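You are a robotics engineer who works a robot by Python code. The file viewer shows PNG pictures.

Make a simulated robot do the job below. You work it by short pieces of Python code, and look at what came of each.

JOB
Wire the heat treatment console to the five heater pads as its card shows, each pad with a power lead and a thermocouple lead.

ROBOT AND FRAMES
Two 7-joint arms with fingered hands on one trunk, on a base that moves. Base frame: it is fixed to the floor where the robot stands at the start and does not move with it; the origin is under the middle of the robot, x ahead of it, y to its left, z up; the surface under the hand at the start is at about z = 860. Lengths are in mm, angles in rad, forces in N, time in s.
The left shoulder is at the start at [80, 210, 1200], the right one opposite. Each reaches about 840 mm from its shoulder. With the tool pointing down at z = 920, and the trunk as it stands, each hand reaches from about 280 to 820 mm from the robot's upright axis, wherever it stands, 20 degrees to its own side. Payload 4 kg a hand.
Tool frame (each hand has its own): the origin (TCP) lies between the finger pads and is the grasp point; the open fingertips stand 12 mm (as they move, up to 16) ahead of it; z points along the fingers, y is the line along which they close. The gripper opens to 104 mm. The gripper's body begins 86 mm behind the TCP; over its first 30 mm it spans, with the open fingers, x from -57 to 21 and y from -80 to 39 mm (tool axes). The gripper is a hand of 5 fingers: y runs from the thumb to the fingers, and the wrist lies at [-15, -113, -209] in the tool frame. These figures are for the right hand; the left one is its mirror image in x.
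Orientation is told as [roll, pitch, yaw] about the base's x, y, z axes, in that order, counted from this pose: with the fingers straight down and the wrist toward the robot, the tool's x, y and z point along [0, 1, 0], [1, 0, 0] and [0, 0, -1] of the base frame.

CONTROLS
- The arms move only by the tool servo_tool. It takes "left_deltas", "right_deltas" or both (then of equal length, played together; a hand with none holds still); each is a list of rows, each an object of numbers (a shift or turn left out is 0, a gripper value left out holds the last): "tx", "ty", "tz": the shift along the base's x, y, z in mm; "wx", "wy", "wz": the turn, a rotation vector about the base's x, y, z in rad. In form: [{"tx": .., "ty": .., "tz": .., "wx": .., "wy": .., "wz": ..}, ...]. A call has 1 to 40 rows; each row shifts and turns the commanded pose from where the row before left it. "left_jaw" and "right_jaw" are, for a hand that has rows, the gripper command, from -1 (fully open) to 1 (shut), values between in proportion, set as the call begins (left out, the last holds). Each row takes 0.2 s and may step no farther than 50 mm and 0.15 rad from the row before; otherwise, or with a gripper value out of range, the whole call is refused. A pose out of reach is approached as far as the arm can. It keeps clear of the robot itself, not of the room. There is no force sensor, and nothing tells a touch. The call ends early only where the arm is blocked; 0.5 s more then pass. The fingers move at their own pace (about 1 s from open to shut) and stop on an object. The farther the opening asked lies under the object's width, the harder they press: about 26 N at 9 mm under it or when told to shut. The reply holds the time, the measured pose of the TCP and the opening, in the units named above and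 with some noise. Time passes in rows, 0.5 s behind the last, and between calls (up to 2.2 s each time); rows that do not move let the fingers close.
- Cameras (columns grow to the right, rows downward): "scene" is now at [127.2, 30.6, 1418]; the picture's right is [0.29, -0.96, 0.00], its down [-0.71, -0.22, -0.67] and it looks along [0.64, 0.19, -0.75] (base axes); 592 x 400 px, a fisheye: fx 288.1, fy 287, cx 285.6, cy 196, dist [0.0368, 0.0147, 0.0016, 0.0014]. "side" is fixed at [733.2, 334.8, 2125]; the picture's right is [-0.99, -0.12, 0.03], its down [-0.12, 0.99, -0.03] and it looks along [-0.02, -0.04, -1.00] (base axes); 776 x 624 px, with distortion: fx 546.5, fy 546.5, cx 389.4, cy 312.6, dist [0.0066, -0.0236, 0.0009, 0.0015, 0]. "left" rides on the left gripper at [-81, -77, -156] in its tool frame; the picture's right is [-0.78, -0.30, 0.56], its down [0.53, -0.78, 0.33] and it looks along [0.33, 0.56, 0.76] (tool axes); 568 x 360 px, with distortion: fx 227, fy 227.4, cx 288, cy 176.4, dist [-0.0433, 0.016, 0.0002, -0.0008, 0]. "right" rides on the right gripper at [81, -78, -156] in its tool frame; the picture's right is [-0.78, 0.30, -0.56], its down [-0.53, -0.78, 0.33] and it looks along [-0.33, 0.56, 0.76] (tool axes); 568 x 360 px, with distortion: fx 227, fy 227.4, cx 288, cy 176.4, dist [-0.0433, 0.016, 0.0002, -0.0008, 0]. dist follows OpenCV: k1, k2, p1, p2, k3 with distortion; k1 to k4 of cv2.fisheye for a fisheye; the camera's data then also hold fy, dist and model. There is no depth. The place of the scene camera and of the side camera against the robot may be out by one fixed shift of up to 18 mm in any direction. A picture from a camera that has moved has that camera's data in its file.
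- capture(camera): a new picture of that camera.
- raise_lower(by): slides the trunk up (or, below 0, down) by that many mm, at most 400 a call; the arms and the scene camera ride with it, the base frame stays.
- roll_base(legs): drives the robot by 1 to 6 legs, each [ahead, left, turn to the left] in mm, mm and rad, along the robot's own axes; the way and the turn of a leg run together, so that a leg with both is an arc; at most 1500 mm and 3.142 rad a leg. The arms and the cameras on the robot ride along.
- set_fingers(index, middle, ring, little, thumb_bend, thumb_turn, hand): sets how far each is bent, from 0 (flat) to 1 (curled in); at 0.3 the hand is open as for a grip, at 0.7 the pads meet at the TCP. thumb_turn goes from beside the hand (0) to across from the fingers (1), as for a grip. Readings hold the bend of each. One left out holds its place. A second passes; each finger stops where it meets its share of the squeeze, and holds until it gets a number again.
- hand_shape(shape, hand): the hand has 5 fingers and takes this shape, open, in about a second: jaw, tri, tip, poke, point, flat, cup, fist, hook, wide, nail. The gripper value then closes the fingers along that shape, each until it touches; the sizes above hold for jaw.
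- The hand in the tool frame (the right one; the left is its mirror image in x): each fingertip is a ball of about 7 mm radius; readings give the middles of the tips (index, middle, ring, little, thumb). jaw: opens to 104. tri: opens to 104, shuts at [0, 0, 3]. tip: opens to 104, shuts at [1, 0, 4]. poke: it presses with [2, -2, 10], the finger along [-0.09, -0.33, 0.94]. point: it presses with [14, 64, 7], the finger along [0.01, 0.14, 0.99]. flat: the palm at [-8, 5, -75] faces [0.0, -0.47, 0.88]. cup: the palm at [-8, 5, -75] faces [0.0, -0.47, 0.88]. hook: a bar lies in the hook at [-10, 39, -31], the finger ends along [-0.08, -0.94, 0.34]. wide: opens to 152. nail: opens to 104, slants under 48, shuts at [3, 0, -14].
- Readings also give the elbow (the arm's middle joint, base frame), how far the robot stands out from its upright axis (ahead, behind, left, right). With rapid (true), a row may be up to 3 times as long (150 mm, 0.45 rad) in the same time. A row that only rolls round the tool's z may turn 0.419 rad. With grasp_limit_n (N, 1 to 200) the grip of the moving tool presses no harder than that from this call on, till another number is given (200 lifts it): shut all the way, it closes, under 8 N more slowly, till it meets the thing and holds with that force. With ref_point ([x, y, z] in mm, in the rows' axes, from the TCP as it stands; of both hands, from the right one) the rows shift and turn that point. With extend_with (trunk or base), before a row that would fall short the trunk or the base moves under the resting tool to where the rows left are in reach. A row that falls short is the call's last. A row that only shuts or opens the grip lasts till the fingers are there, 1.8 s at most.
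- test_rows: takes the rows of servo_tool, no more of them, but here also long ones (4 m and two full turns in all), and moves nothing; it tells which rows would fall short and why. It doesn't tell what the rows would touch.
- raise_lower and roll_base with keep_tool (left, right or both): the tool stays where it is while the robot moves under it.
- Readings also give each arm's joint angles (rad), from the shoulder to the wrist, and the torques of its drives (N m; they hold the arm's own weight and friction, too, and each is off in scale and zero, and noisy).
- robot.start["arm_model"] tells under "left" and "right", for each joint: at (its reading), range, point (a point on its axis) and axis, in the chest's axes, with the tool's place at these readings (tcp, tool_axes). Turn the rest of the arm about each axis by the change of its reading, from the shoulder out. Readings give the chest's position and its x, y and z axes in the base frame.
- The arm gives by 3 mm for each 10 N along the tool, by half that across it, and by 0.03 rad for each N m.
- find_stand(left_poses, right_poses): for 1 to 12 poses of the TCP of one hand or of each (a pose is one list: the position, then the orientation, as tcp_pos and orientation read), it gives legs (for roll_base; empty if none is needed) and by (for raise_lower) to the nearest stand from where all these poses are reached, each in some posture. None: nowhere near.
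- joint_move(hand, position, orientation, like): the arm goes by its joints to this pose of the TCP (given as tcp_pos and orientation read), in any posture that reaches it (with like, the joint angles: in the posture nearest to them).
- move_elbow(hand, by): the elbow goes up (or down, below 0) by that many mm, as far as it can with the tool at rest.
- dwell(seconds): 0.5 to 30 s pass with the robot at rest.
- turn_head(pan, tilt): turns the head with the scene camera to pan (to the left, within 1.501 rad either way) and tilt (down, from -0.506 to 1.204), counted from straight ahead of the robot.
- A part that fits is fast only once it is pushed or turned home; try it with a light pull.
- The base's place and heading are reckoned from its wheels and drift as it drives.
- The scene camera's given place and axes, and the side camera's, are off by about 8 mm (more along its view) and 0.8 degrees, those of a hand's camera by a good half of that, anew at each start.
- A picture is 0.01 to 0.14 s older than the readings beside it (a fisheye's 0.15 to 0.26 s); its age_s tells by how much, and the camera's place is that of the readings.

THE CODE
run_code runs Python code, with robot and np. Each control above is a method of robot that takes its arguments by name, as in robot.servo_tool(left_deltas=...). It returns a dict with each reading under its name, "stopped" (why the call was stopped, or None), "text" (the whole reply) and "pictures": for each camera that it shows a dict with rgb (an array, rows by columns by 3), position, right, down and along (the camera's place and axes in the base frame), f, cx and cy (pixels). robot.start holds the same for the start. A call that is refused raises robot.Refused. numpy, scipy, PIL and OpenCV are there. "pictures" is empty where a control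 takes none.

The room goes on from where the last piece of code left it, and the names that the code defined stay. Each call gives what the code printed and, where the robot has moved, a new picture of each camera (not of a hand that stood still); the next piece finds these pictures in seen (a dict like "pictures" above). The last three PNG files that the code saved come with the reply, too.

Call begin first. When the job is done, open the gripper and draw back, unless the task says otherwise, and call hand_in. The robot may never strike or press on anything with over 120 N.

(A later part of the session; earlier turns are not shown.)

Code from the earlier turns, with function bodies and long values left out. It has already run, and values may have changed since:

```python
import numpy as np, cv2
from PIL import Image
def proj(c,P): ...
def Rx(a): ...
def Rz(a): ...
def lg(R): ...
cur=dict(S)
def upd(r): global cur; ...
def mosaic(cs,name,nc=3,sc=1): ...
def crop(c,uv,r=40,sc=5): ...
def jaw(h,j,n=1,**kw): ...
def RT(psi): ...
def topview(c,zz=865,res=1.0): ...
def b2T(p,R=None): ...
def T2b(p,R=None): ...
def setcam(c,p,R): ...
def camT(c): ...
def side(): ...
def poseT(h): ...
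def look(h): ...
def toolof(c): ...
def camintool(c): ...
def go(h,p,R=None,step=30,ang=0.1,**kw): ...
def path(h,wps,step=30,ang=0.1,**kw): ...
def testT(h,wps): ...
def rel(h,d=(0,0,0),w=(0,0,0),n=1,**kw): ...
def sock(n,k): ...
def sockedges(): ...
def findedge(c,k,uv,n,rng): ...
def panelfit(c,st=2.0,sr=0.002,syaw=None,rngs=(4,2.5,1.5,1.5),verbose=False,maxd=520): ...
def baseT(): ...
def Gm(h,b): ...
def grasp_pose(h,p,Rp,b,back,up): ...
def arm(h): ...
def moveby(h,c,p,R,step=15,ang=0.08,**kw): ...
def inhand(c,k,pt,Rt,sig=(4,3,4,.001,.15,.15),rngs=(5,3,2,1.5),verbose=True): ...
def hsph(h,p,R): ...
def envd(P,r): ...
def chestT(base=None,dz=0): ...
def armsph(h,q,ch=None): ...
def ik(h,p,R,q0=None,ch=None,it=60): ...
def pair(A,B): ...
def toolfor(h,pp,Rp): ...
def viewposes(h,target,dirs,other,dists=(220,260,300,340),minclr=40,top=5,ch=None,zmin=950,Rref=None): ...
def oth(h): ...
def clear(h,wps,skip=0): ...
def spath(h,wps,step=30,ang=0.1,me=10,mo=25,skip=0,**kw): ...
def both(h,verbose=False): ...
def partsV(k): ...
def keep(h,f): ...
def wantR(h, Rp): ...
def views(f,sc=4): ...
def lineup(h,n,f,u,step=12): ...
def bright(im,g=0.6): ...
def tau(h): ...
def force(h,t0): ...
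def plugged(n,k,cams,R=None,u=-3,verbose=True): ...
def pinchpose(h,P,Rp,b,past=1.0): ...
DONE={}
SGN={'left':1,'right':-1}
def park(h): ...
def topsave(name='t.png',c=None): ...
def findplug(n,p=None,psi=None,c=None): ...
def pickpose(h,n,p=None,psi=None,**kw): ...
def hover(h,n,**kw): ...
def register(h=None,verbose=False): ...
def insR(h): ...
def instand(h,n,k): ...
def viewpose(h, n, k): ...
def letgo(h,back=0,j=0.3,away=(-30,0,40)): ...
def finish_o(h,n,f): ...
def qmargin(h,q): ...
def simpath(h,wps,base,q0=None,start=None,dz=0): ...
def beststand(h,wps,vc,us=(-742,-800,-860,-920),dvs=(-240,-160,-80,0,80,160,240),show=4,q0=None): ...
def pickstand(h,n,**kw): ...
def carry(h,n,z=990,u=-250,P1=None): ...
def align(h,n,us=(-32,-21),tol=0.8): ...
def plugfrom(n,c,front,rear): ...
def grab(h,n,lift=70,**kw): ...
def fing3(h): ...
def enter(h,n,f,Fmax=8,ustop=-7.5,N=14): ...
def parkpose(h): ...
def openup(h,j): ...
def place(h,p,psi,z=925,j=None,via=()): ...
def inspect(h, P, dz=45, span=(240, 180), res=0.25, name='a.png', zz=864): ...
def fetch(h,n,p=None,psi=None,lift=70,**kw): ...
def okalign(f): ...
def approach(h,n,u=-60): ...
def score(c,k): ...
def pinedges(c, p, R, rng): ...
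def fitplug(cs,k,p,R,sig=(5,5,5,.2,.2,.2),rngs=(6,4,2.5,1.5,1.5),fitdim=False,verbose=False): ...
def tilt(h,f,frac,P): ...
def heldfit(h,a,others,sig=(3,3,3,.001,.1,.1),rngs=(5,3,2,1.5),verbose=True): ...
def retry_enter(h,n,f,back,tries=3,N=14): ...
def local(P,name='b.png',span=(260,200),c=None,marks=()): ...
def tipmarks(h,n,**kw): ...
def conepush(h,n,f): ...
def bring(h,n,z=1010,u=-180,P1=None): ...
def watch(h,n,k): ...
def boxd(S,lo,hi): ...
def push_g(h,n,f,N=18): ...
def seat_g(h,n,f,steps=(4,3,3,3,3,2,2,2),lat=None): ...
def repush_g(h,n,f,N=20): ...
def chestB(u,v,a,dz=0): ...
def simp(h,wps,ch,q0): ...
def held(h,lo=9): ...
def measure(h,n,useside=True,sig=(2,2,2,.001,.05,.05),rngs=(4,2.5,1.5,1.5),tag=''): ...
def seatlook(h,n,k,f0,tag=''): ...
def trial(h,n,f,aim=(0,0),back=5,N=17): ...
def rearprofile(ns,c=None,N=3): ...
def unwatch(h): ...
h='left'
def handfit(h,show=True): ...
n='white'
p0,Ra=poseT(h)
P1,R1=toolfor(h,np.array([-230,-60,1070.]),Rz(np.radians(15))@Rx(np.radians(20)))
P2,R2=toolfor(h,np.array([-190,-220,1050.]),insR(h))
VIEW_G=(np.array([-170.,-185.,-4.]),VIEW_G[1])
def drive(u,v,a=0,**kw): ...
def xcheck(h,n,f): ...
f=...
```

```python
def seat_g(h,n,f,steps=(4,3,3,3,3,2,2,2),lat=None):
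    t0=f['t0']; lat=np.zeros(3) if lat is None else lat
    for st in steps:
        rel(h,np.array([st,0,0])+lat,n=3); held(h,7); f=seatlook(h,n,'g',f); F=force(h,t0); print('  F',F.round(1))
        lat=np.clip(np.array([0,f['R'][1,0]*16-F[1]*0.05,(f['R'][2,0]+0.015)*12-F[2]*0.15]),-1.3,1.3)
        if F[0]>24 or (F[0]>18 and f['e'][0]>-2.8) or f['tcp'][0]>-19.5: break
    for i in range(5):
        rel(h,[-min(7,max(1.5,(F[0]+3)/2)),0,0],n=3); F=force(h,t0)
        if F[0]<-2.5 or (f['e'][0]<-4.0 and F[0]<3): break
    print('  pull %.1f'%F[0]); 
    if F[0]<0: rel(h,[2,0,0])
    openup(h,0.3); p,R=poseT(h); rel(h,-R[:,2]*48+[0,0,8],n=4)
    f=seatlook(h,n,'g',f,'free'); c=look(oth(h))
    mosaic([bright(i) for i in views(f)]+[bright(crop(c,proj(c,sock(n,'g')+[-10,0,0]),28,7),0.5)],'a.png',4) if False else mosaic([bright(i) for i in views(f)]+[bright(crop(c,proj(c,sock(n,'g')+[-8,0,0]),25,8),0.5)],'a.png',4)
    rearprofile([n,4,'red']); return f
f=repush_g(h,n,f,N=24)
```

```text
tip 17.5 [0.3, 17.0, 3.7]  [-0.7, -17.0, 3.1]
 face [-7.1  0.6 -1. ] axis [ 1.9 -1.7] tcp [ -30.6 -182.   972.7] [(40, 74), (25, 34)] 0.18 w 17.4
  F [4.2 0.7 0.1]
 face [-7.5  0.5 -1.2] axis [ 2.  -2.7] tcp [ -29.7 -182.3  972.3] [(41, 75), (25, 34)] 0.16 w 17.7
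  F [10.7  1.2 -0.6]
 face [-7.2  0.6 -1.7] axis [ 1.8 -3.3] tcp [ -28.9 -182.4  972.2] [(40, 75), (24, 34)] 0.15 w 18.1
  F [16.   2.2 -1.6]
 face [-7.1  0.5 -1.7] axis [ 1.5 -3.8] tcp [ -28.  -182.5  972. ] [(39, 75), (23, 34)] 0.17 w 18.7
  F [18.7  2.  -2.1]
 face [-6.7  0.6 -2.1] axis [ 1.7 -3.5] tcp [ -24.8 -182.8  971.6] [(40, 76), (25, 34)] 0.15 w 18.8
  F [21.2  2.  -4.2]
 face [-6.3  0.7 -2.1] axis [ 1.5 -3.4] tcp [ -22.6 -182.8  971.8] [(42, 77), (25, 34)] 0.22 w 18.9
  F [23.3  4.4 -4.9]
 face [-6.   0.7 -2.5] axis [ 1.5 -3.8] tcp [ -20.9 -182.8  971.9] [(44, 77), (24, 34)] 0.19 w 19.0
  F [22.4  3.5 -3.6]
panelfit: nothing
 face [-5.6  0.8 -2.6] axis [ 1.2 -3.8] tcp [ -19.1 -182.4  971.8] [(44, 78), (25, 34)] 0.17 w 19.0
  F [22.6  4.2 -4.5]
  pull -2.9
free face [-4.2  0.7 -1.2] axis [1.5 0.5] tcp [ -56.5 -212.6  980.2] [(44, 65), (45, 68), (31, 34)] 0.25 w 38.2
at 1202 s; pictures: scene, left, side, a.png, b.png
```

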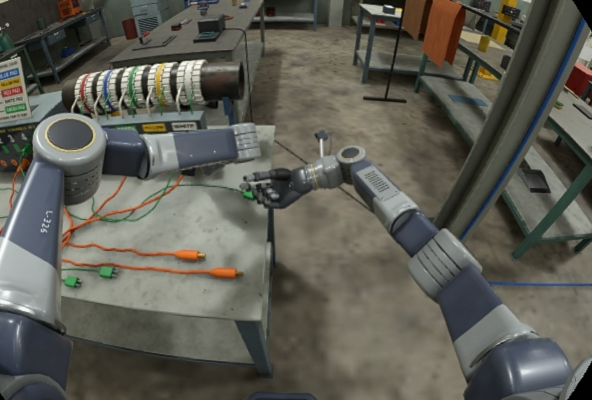

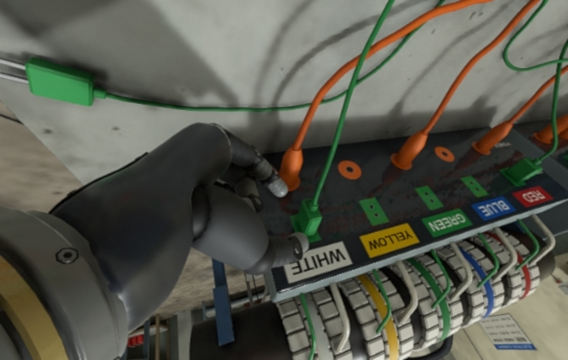

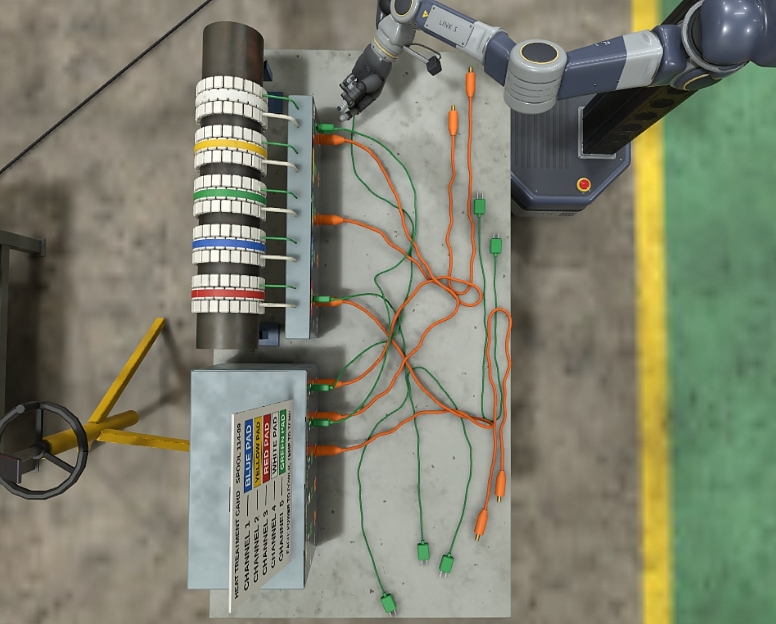

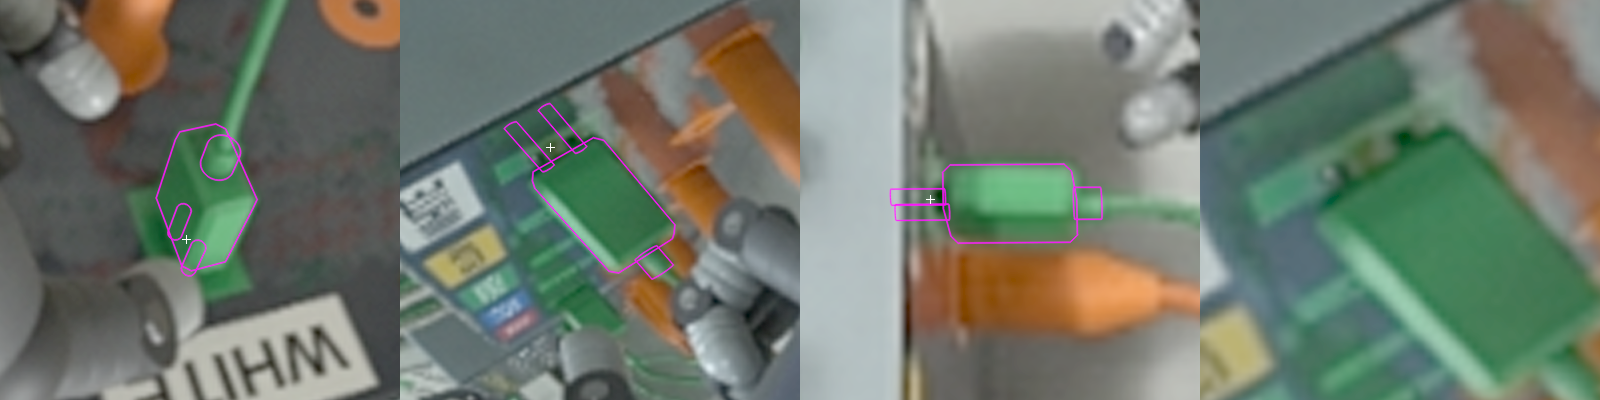

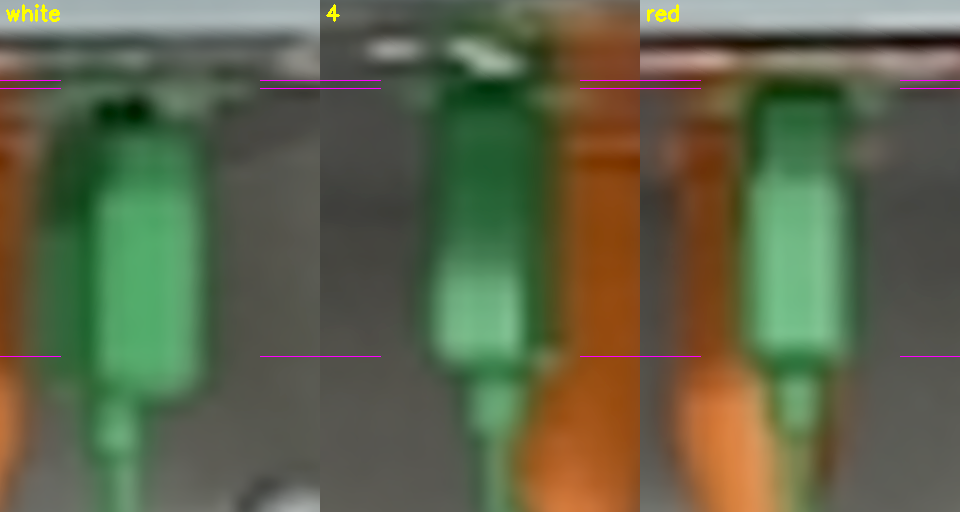

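```python
def grip_g(h,n,f,N=24,back=25):
    Rp=Rx(SGN[h]*np.pi/2); ctr=f['p']+f['R'][:,0]*-back
    pR=Rp@Gm(h,np.radians(45)).T; pp=ctr-pR@[0,-0.8,3.3]
    a=panelfit(look(h)); moveby(h,a,pp-pR@[0,0,20],pR,12)
    a=panelfit(look(h)); moveby(h,a,pp,pR,7)
    a=panelfit(look(h)); e=pp-toolof(a)[0]
    if np.abs(e).max()>1.0: rel(h,e)
    jaw(h,1.0,2,grasp_limit_n=N); fing3(h); held(h,12); return tau(h)
def wiggle(h,n,f,t0,F0=16,r=2.0,rounds=2):
    F=force(h,t0)
    for i in range(4):
        if F[0]>F0-2: break
        rel(h,[np.clip((F0-F[0])/2,1.5,5),0,0],n=3); F=force(h,t0)
    f=seatlook(h,n,'g',f); print('  F',F.round(1)); pos=np.zeros(2); done=0
    for k_ in range(rounds):
        for w in ((0,r),(-r,0),(0,-r),(r,0),(0,0)):
            d=np.array(w)-pos; pos=np.array(w,float); rel(h,[np.clip((F0+3-F[0])/2.2,-1,2.5),d[0],d[1]],n=2); F=force(h,t0); f=seatlook(h,n,'g',f,str(w)); print('  F',F.round(1))
            if f['e'][0]>-3.0: done+=1
            if (done>=2 and F[0]>16) or f['tcp'][0]>-19: break
        else: continue
        break
    if np.abs(pos).max()>0: rel(h,[0,-pos[0],-pos[1]]); F=force(h,t0)
    f['F']=F; return f
def release_g(h,n,f,t0):
    F=force(h,t0)
    for i in range(5):
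        rel(h,[-min(7,max(1.5,(F[0]+3)/2)),0,0],n=3); F=force(h,t0)
        if F[0]<-2.5 or (f['e'][0]<-4.0 and F[0]<3): break
    print('  pull %.1f'%F[0]); 
    if F[0]<0: rel(h,[2,0,0])
    openup(h,0.3); p,R=poseT(h); rel(h,-R[:,2]*48+[0,0,8],n=4)
    f=seatlook(h,n,'g',f,'free'); c=look(oth(h))
    mosaic([bright(i) for i in views(f)]+[bright(crop(c,proj(c,sock(n,'g')+[-8,0,0]),25,8),0.5)],'a.png',4)
    rearprofile([n,4,'red']); return f
t0=grip_g(h,n,f); f=wiggle(h,n,f,t0); f=release_g(h,n,f,t0)
```

```text
tip 20.6 [-1.4, 18.1, 3.7]  [-0.2, -16.4, 2.4]
 face [-4.9  0.4 -1.1] axis [ 0.9 -0.4] tcp [ -29.5 -182.4  973.1] [(40, 75), (23, 34)] 0.19 w 20.1
  F [16.   0.4 -3. ]
(0, 2.0) face [-4.5  0.3 -1. ] axis [ 0.4 -0.8] tcp [ -29.  -182.3  973.5] [(39, 75), (22, 33)] 0.15 w 20.0
  F [15.6 -0.4  1. ]
(-2.0, 0) face [-4.1  0.3 -1.6] axis [ 0.6 -1.2] tcp [ -28.3 -183.1  973.3] [(39, 75), (25, 34)] 0.14 w 20.0
  F [19.  -1.2 -3.2]
(0, -2.0) face [-4.6  0.2 -1.6] axis [ 0.4 -1.5] tcp [ -27.5 -183.3  972.8] [(39, 75), (22, 34)] 0.16 w 20.4
  F [19.   0.4 -4.8]
(2.0, 0) face [-5.   0.4 -1.6] axis [ 0.6 -2.2] tcp [ -26.8 -182.8  972.7] [(40, 75), (23, 34)] 0.16 w 20.5
  F [17.5  3.  -2.7]
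(0, 0) face [-4.9  0.3 -1.8] axis [ 0.8 -2.9] tcp [ -26.8 -183.2  972.9] [(39, 75), (23, 34)] 0.18 w 20.5
  F [18.4  1.  -1.8]
(0, 2.0) face [-5.2  0.4 -1.5] axis [ 1.3 -3.1] tcp [ -26.9 -183.2  973.5] [(39, 75), (22, 34)] 0.17 w 20.6
  F [15.7  0.3  2.1]
(-2.0, 0) face [-5.2  0.6 -1.7] axis [ 2.  -3.3] tcp [ -25.5 -184.1  973.1] [(41, 75), (23, 34)] 0.21 w 20.6
  F [20.1 -1.2 -2.1]
(0, -2.0) face [-5.4  0.6 -1.9] axis [ 1.9 -3.7] tcp [ -25.2 -183.9  973. ] [(40, 75), (23, 34)] 0.14 w 20.5
  F [20.2  1.5 -4.1]
(2.0, 0) face [-5.3  0.6 -1.9] axis [ 1.9 -4.2] tcp [ -25.3 -183.6  973.1] [(40, 75), (24, 34)] 0.20 w 20.5
  F [17.4  2.7 -2.1]
(0, 0) face [-5.2  0.5 -1.9] axis [ 1.6 -4.2] tcp [ -24.9 -183.5  973.1] [(40, 75), (24, 34)] 0.20 w 20.5
  F [16.4  0.8 -1.5]
  pull -3.8
free face [-2.7  0.4 -0.6] axis [0.9 1.2] tcp [ -62.6 -218.   981.7] [(41, 63), (43, 69), (31, 33)] 0.23 w 38.5
at 1219 s; pictures: scene, left, side, a.png, b.png
```

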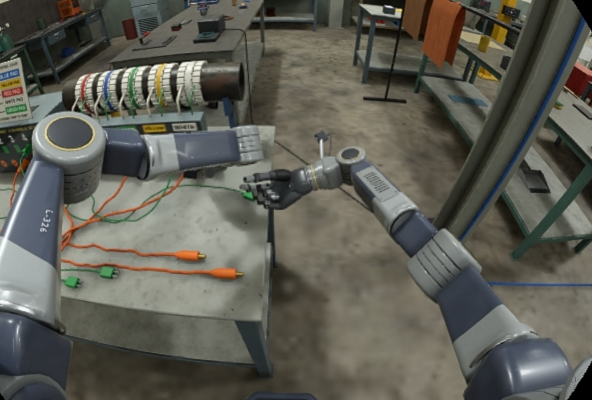

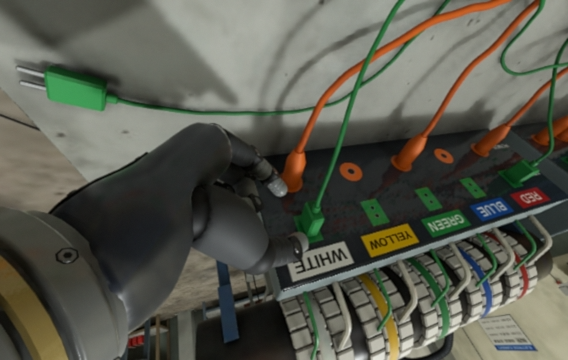

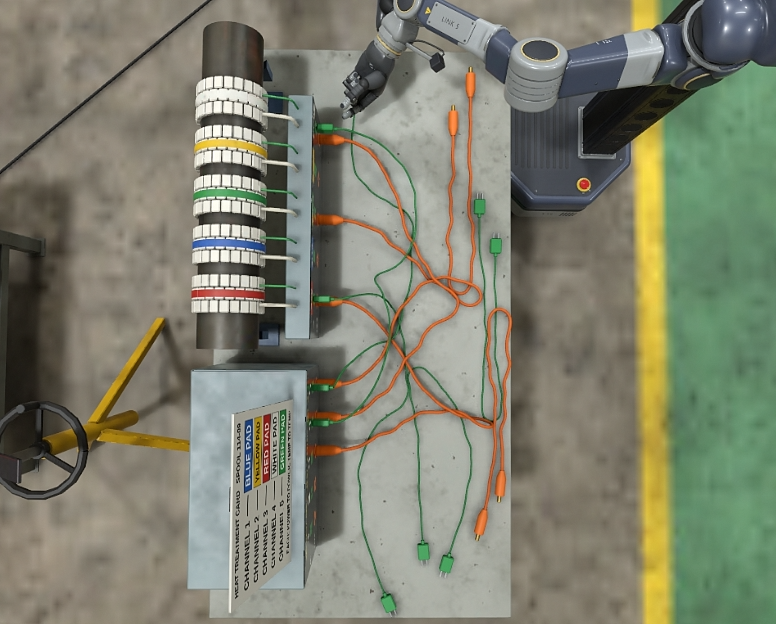

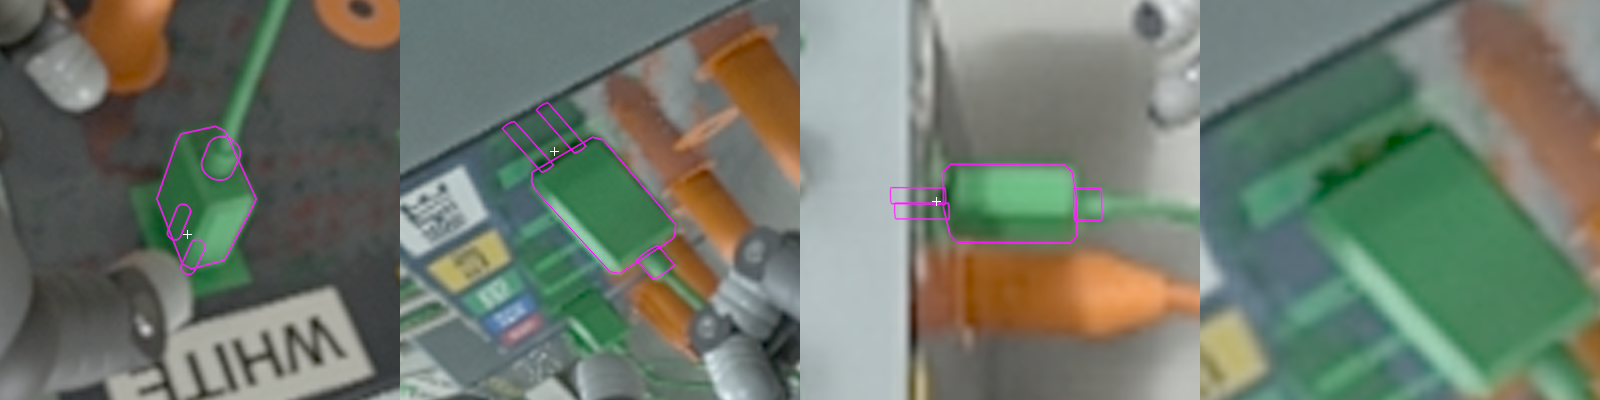

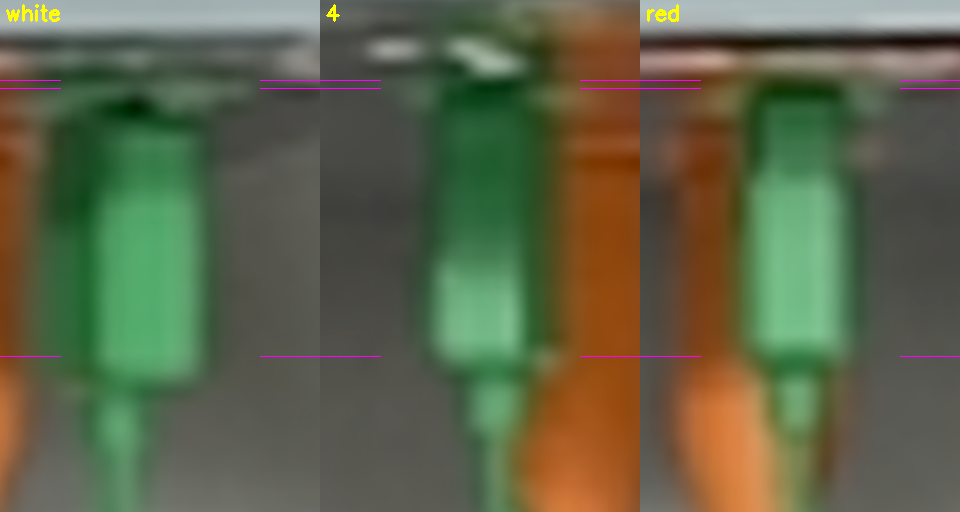

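```python
def bootpush(h,n,f,Fmax=30,N=14):
    Rp=Rx(SGN[h]*np.pi/2); ctr=sock(n,'g')+[f['e'][0]-40.5,0.5*f['e'][1],-0.3]
    pR=Rp@Gm(h,np.radians(45)).T; pp=ctr-pR@[0,-0.8,3.5]
    a=panelfit(look(h)); moveby(h,a,pp-pR@[0,0,18],pR,12)
    a=panelfit(look(h)); moveby(h,a,pp,pR,7)
    a=panelfit(look(h)); e=pp-toolof(a)[0]
    if np.abs(e).max()>1.0: rel(h,e)
    jaw(h,1.0,2,grasp_limit_n=N); fing3(h); t0=tau(h); lat=np.zeros(3); tot=0
    for st in (5,4,3,3,3,2,2,2):
        rel(h,np.array([st,0,0])+lat,n=3); F=force(h,t0); tot+=st; a=panelfit(look(h)); tp=toolof(a)[0]; T=np.array(cur[h+'_fingertips'])[[0,4]]; Tw=tp+T@toolof(a)[1].T-sock(n,'g')
        print('  F',F.round(1),'tips',Tw.round(1).tolist())
        lat=np.clip(np.array([0,-F[1]*0.35,-F[2]*0.3]),-1,1)
        if F[0]>Fmax or Tw[:,0].max()>-31: break
    rearprofile([n,4,'red']); Image.open('b.png').save('c.png')
    rel(h,[-min(tot,F[0]/2),0,0],n=3); openup(h,0.3); p,R=poseT(h); rel(h,-R[:,2]*40+[0,0,8],n=4)
    f=seatlook(h,n,'g',f,'free'); c=look(oth(h))
    mosaic([bright(i) for i in views(f)]+[bright(crop(c,proj(c,sock(n,'g')+[-8,0,0]),25,8),0.5)],'a.png',4)
    rearprofile([n,4,'red']); return f
f=bootpush(h,n,f,Fmax=28)
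```

```text
tip 4.5 [-1.5, 8.8, 2.7]  [-0.5, -10.4, 3.0]
  F [ 7.9 -0.3 -1.3] tips [[-42.1, 0.4, -7.1], [-42.4, -0.1, 10.7]]
  F [11.7 -1.4  0.5] tips [[-41.1, 0.6, -7.7], [-41.3, 0.1, 10.1]]
  F [19.6  0.4 -0.5] tips [[-41.2, -0.3, -7.4], [-40.6, 0.4, 9.8]]
  F [26.   0.6 -0.1] tips [[-42.0, 1.4, -8.4], [-40.8, 1.5, 9.5]]
  F [30.7  0.1 -0.2] tips [[-41.4, 0.3, -8.4], [-39.7, 0.9, 9.5]]
free face [-0.6  0.5  0.9] axis [0.8 0.9] tcp [ -72.  -210.5  983.6] [(33, 60), (38, 69), (32, 34)] 0.17 w 36.3
at 1233 s; pictures: scene, left, side, c.png, a.png, b.png
```

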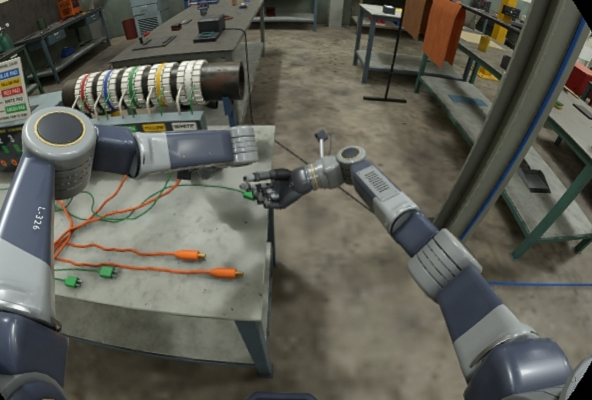

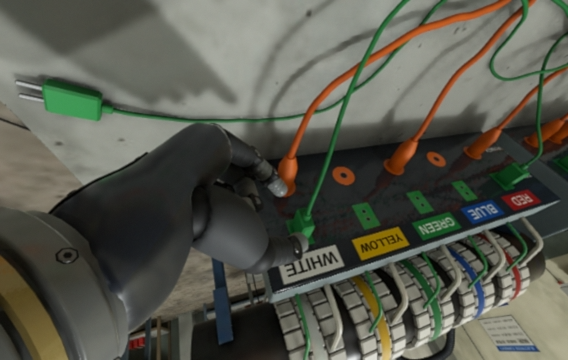

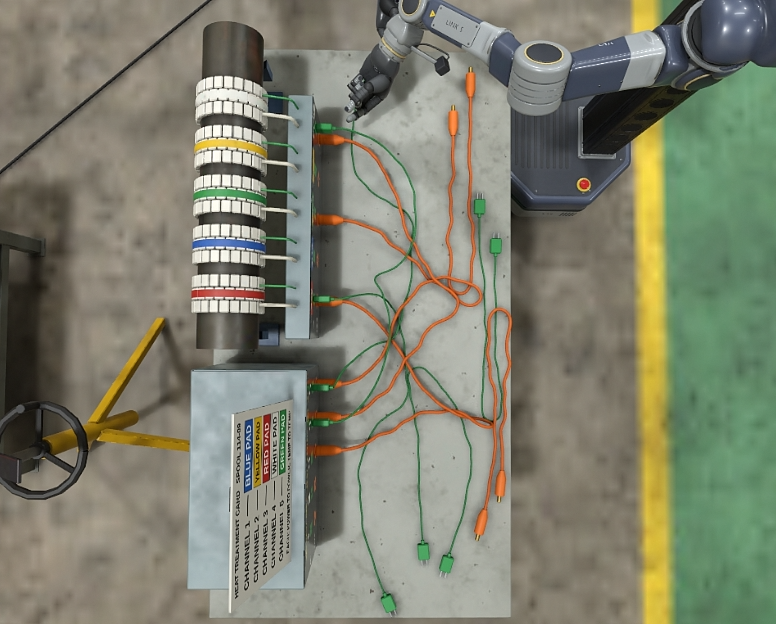

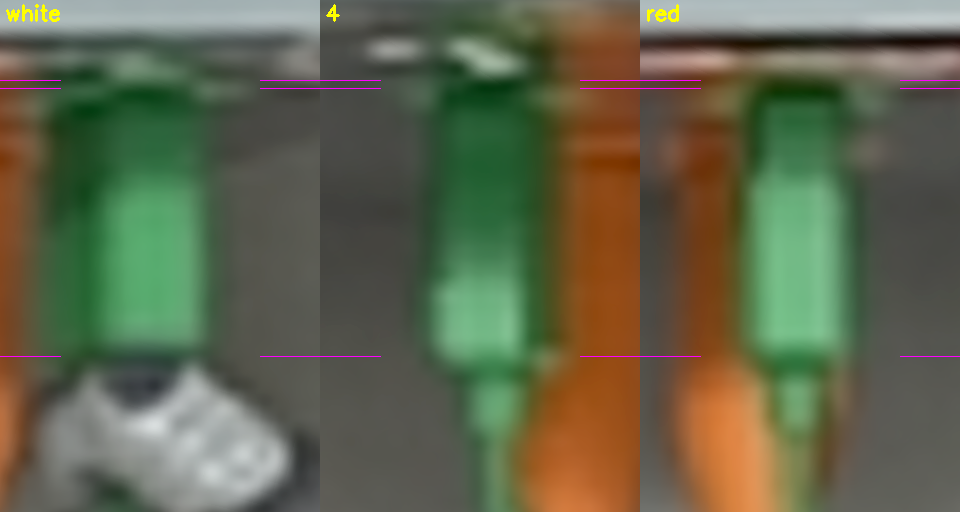

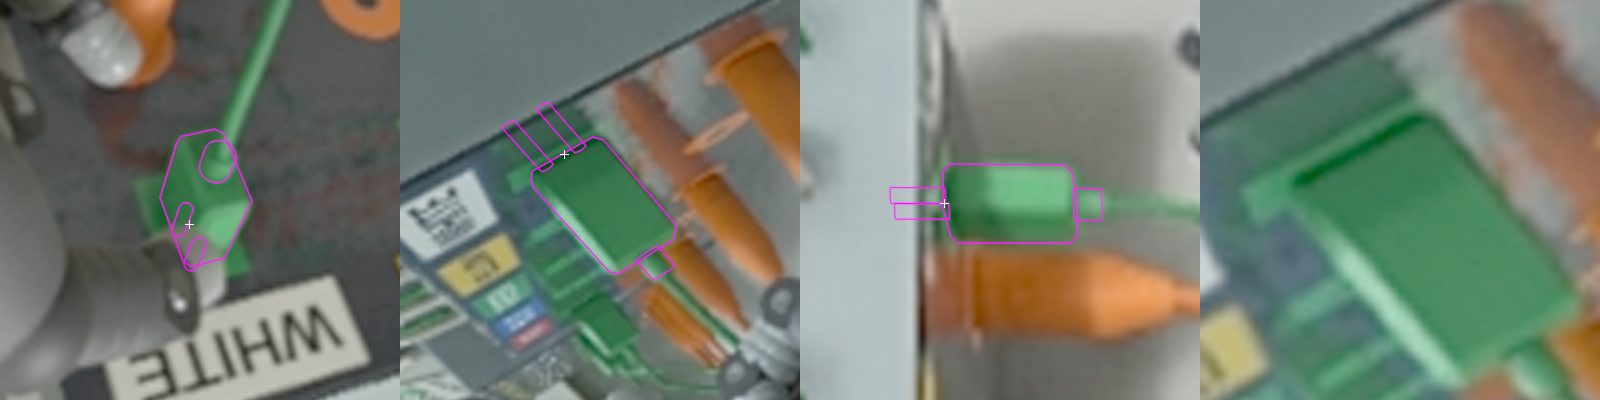

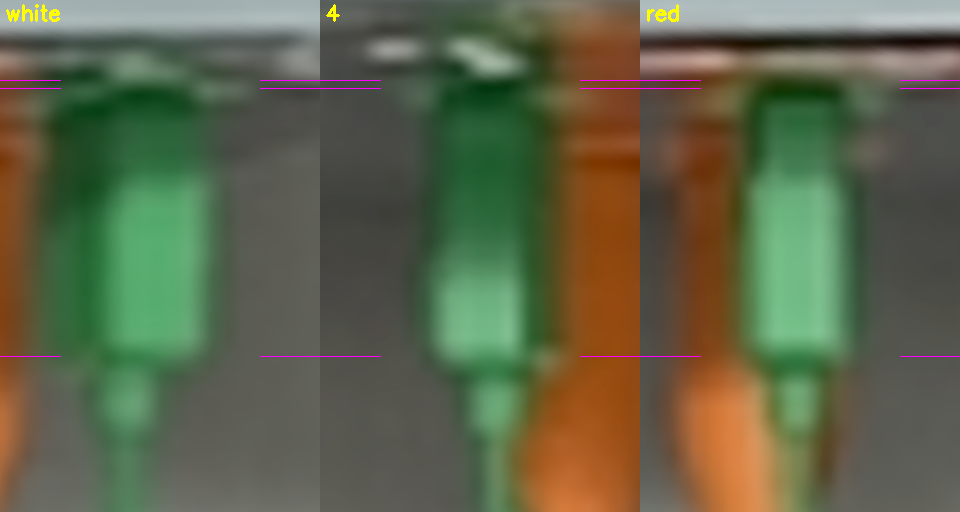

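```python
DONE[('white','g')]='g2b'
unwatch('right'); park('left'); drive(-760,-100); register('left'); topsave()
h='right'; findplug('o1b'); findplug('o1a',(-345,-351),-90)
local((-310,-200),span=(420,240),marks=list(tipmarks(h,'o1b'))+list(tipmarks(h,'o1a')))
```

```text
unwatch (np.float64(49.842131004941166), np.float64(41.733541680969424))
base [-758.  -93.] -0.01 
registered left [-1.7 -6.1] 4.7 224
o1b at [-304.7 -261.3  871. ] psi -90 [(42, 43)] 0.04
o1a at [-344.7 -351.2  871. ] psi -90 [(41, 43)] 0.09
at 1247 s; pictures: scene, right, left, side, t.png, b.png
```

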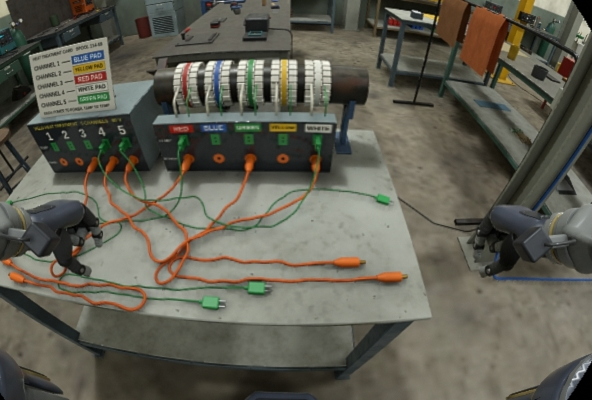

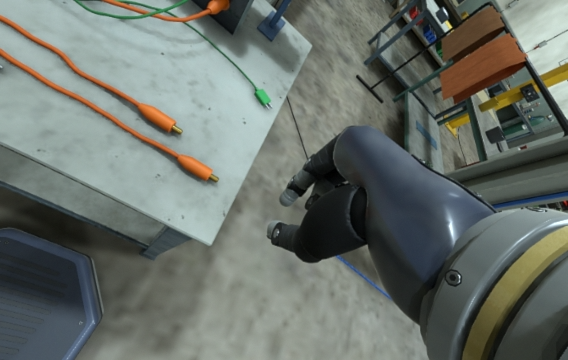

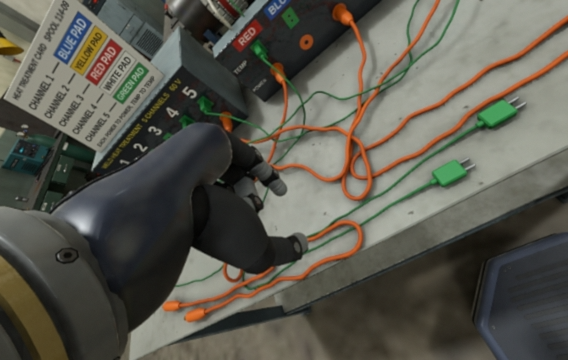

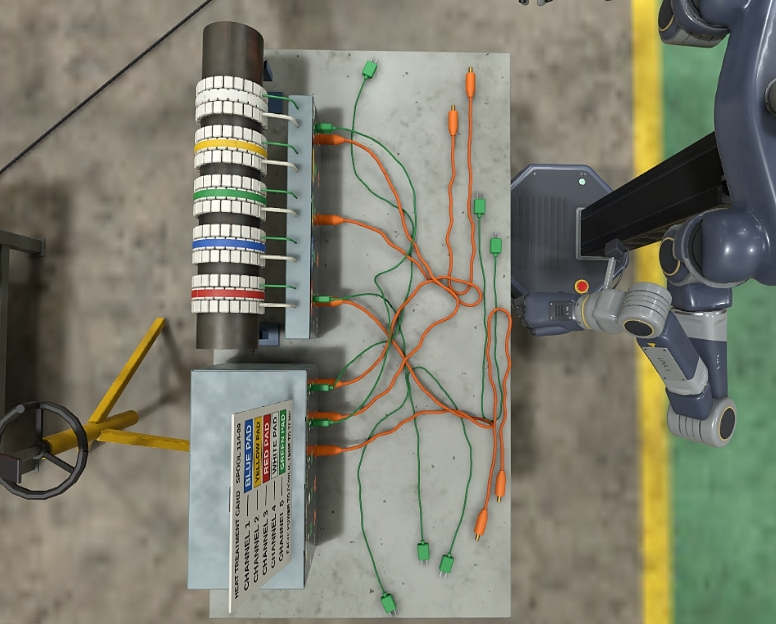

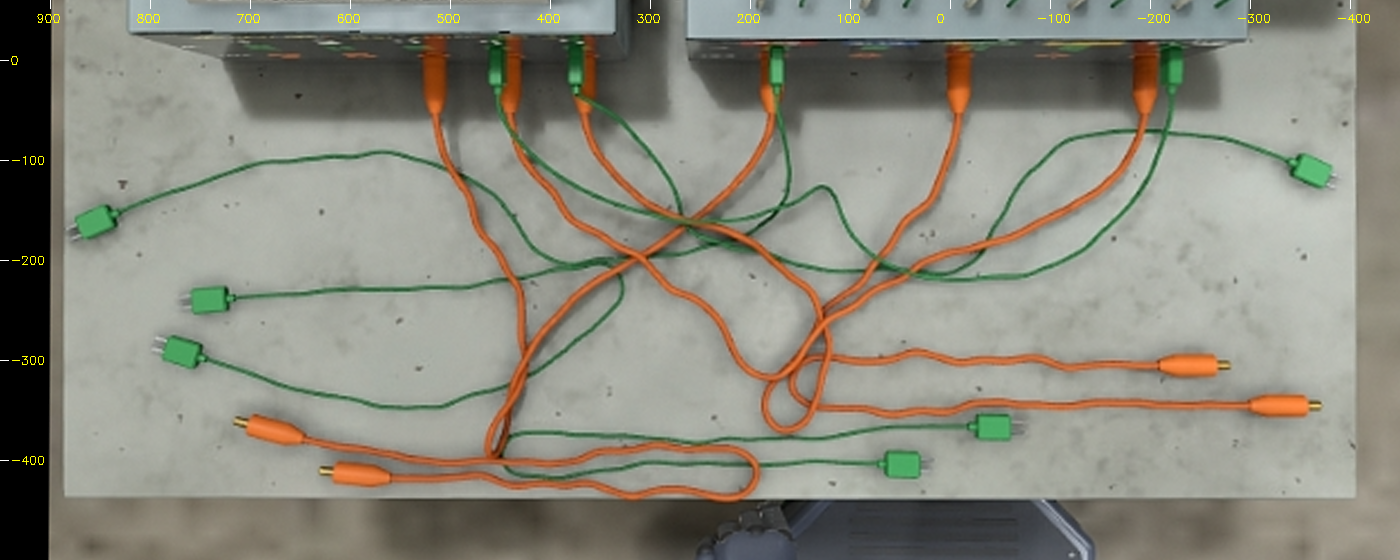

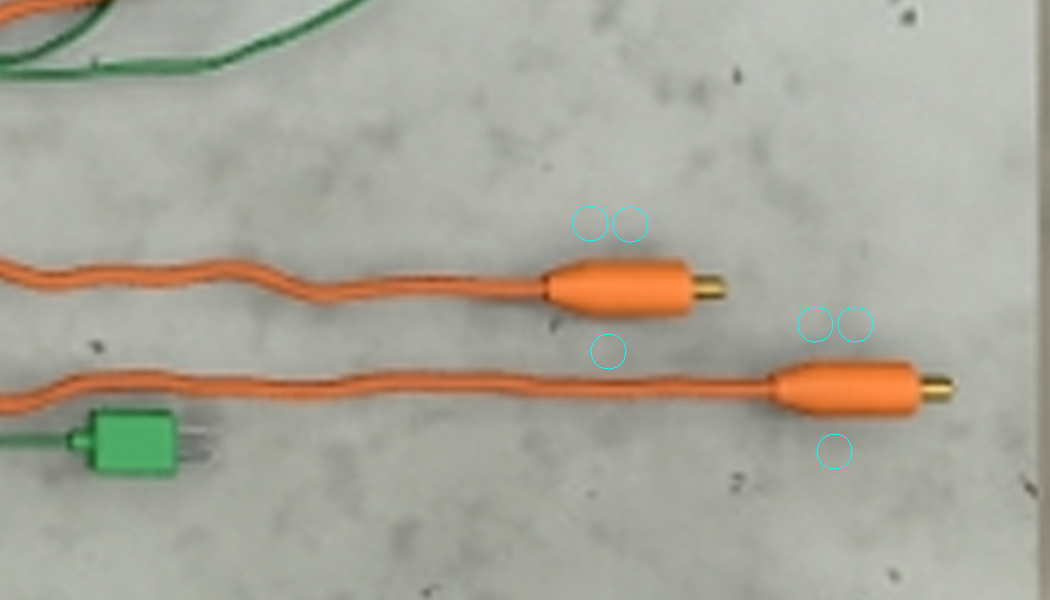

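```python
fetch(h,'o1b',lift=70)
p0,Ra=poseT(h); P,R=toolfor(h,np.array([-290,-410,1040.]),Rz(np.radians(-85)))
print(testT(h,[(P,R)]))
spath(h,[(P,R)],20,0.08,grasp_limit_n=12); held(h); fing3(h); arm(h); topsave()
```

```text
o1b at [-304.7 -261.3  871. ] psi -90 [(42, 43)] 0.04
  stand -860 60 margin 0.52 [ 0.83  1.24 -1.74  1.59  0.44 -1.31  0.82]
  stand -920 60 margin 0.62 [ 0.68  1.26 -1.67  1.33  0.51 -1.21  0.74]
base [-860.   58.] -0.01 
registered left [0.9 4. ] -4.8 145
right q [0.864, 1.288, -1.642, 1.672, 0.504, -1.391, 0.749] elbow [-614. -382. 1116.] wrist [-424. -153. 1112.] tcp [-305.6 -233.4  917.6]
  own view [-305.9 -261.1  871. ] -90.1 [(87, 91)] 0.10
  own view [-305.4 -261.8  871. ] -90.2 [(84, 94)] 0.09
  tcp off [0.3 0.4 1.9] in hand [-23.8   0.1  18.1]
   tri 16.2 [8.1, 15.2, 4.0] [-8.8, 15.1, 3.9] [0.4, -16.9, 2.6]
   tri 15.1 [8.8, 14.2, 3.7] [-8.9, 13.4, 3.2] [0.9, -16.5, 3.4]
every row is in reach
   tri 13.5 [10.0, 14.9, 3.7] [-8.1, 12.9, 4.1] [0.8, -16.5, 2.8]
right q [1.161, 1.517, -1.388, 1.545, 0.92, -1.213, 0.187] elbow [-687. -431. 1182.] wrist [-419. -310. 1237.] tcp [-293.2 -380.9 1045.6]
at 1265 s; pictures: scene, right, left, side, a.png, t.png
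```

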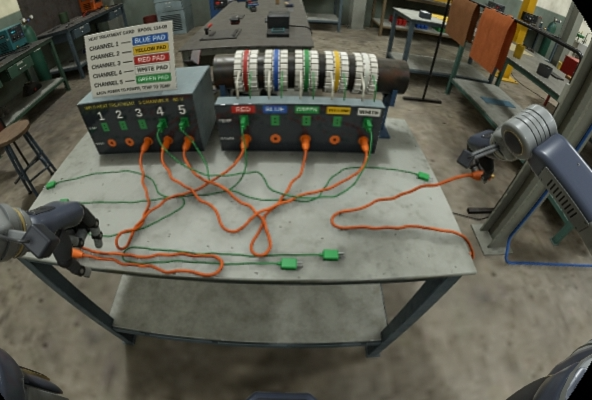

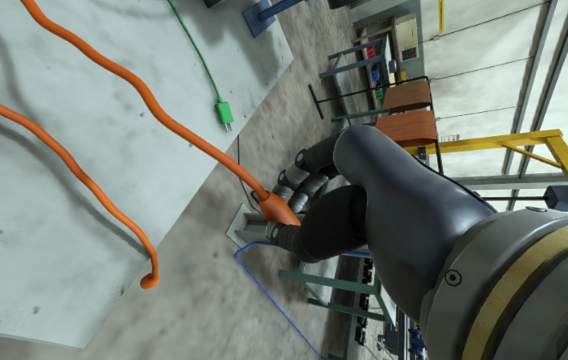

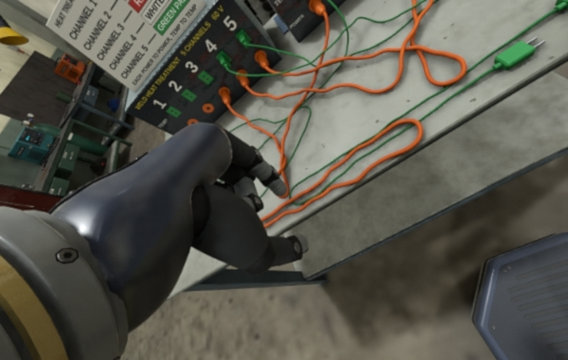

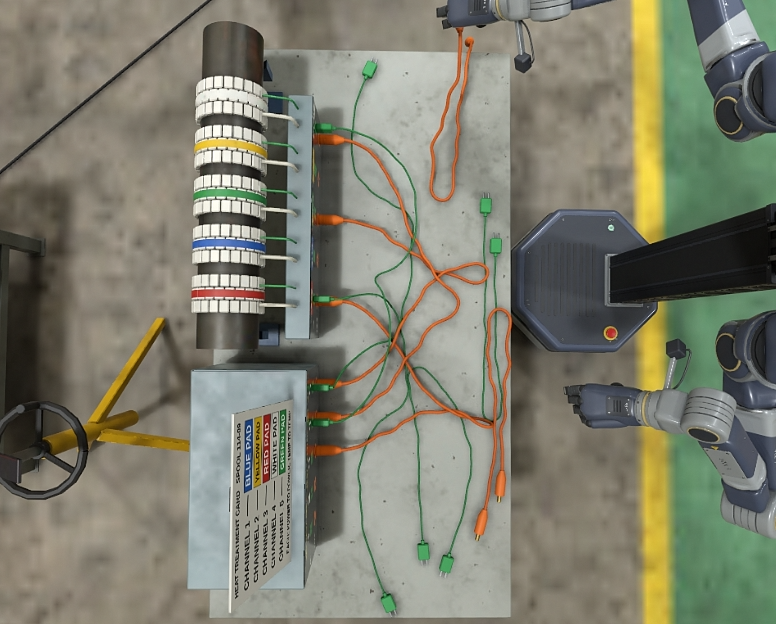

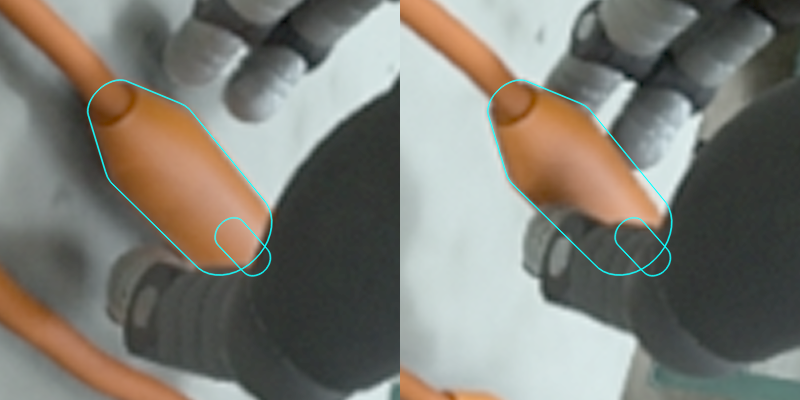

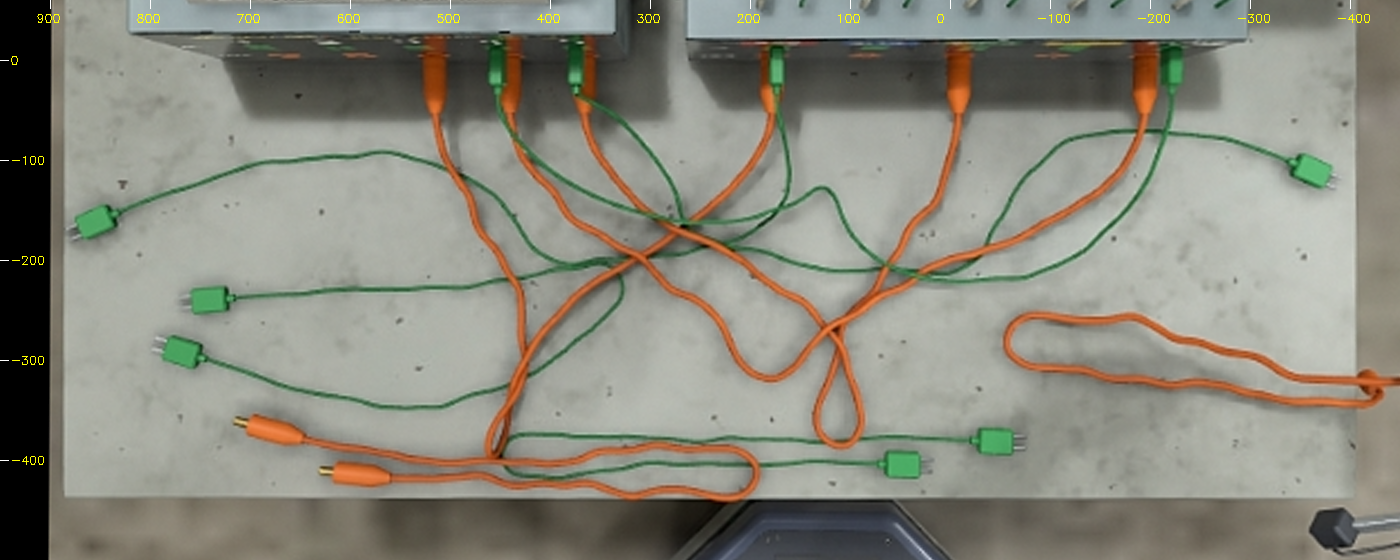

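```python
W=[toolfor(h,np.array([-280,-290,1020.]),Rz(np.radians(-70))),toolfor(h,np.array([-240,-150,1030.]),Rz(np.radians(-30)))]
spath(h,W,18,0.07); held(h); fing3(h); arm(h); topsave()
```

```text
tri 15.8 [9.0, 15.3, 3.7] [-8.1, 12.9, 4.1] [-0.2, -17.1, 3.0]
right q [0.885, 1.468, -1.374, 1.595, 1.309, -0.995, -0.48] elbow [-615. -392. 1165.] wrist [-399. -195. 1227.] tcp [-264.9 -135.1 1034.6]
at 1272 s; pictures: scene, right, side, t.png
```

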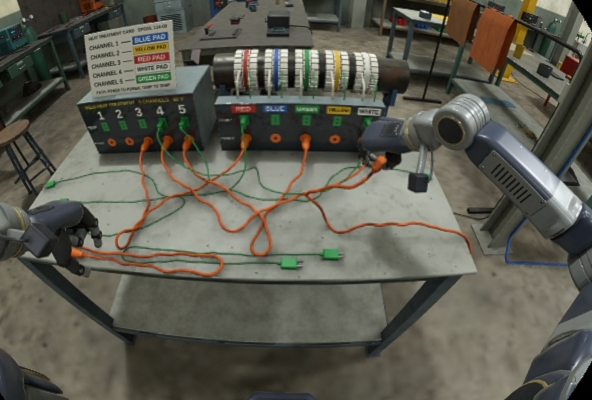

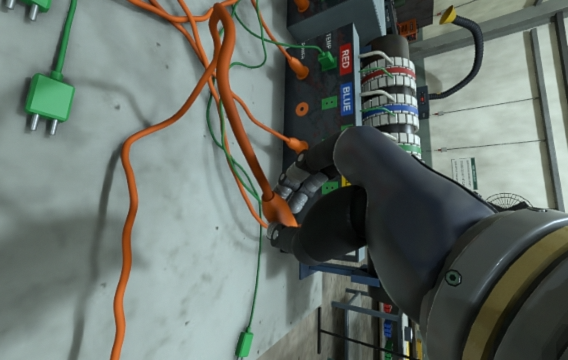

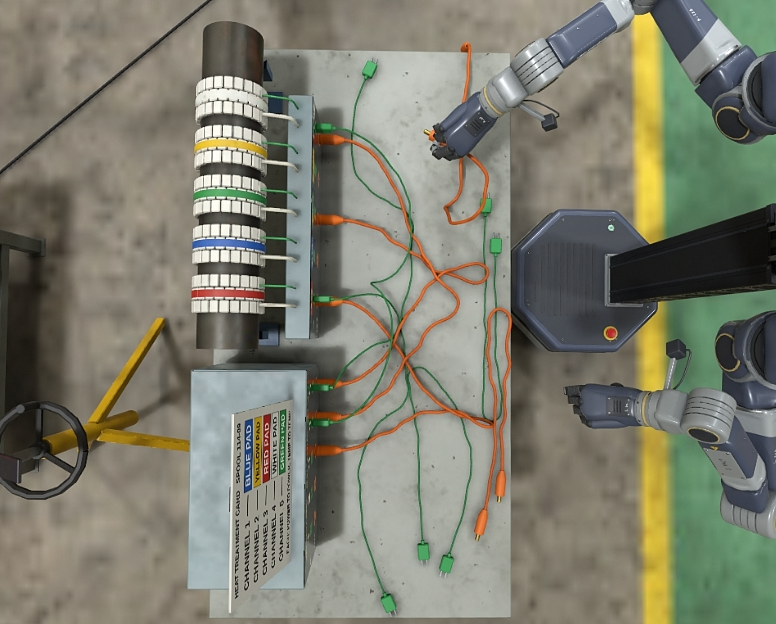

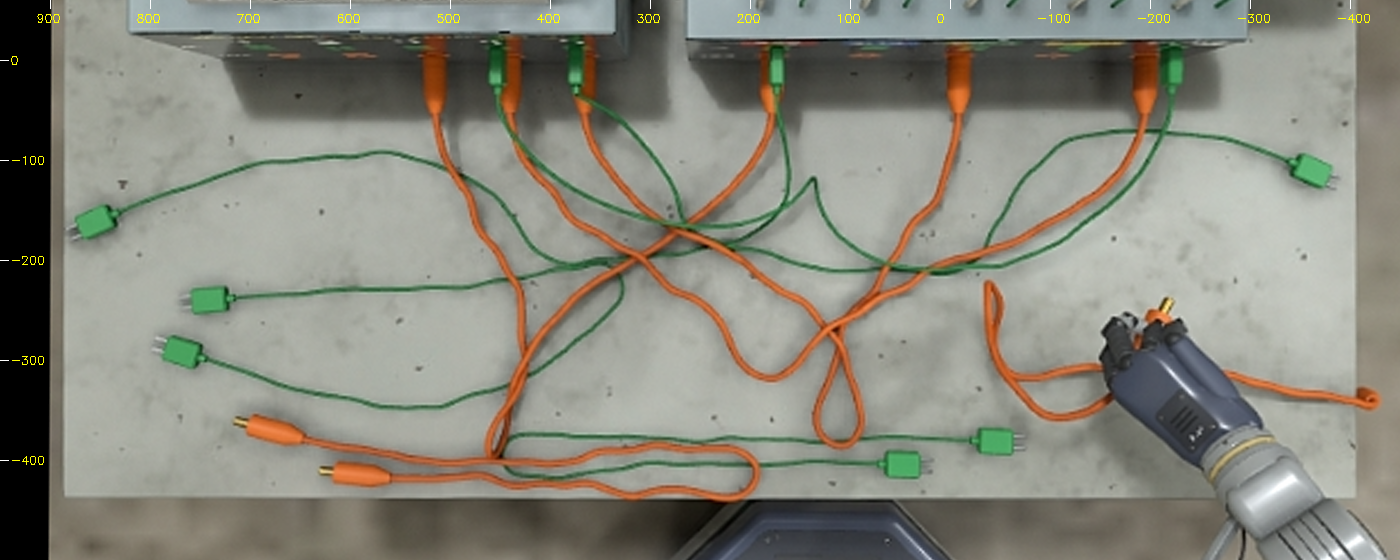

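```python
W=[toolfor(h,np.array([-225,0,1050.]),Rz(np.radians(10))),toolfor(h,np.array([-215,190,1060.]),Rz(np.radians(35)))]
spath(h,W,18,0.07); held(h); fing3(h); arm(h); topsave()
```

```text
Traceback (most recent call last):
  File "code137", line 2, in <module>
    spath(h,W,18,0.07); held(h); fing3(h); arm(h); topsave()
                        ~~~~^^^
  File "code114", line 8, in held
    elif cur[h+'_gripper_width']<lo: raise RuntimeError('plug lost, opening %.1f'%cur[h+'_gripper_width'])
                                     ^^^^^^^^^^^^^^^^^^^^^^^^^^^^^^^^^^^^^^^^^^^^^^^^^^^^^^^^^^^^^^^^^^^^^
RuntimeError: plug lost, opening 0.0
at 1280 s; pictures: scene, right, side
```

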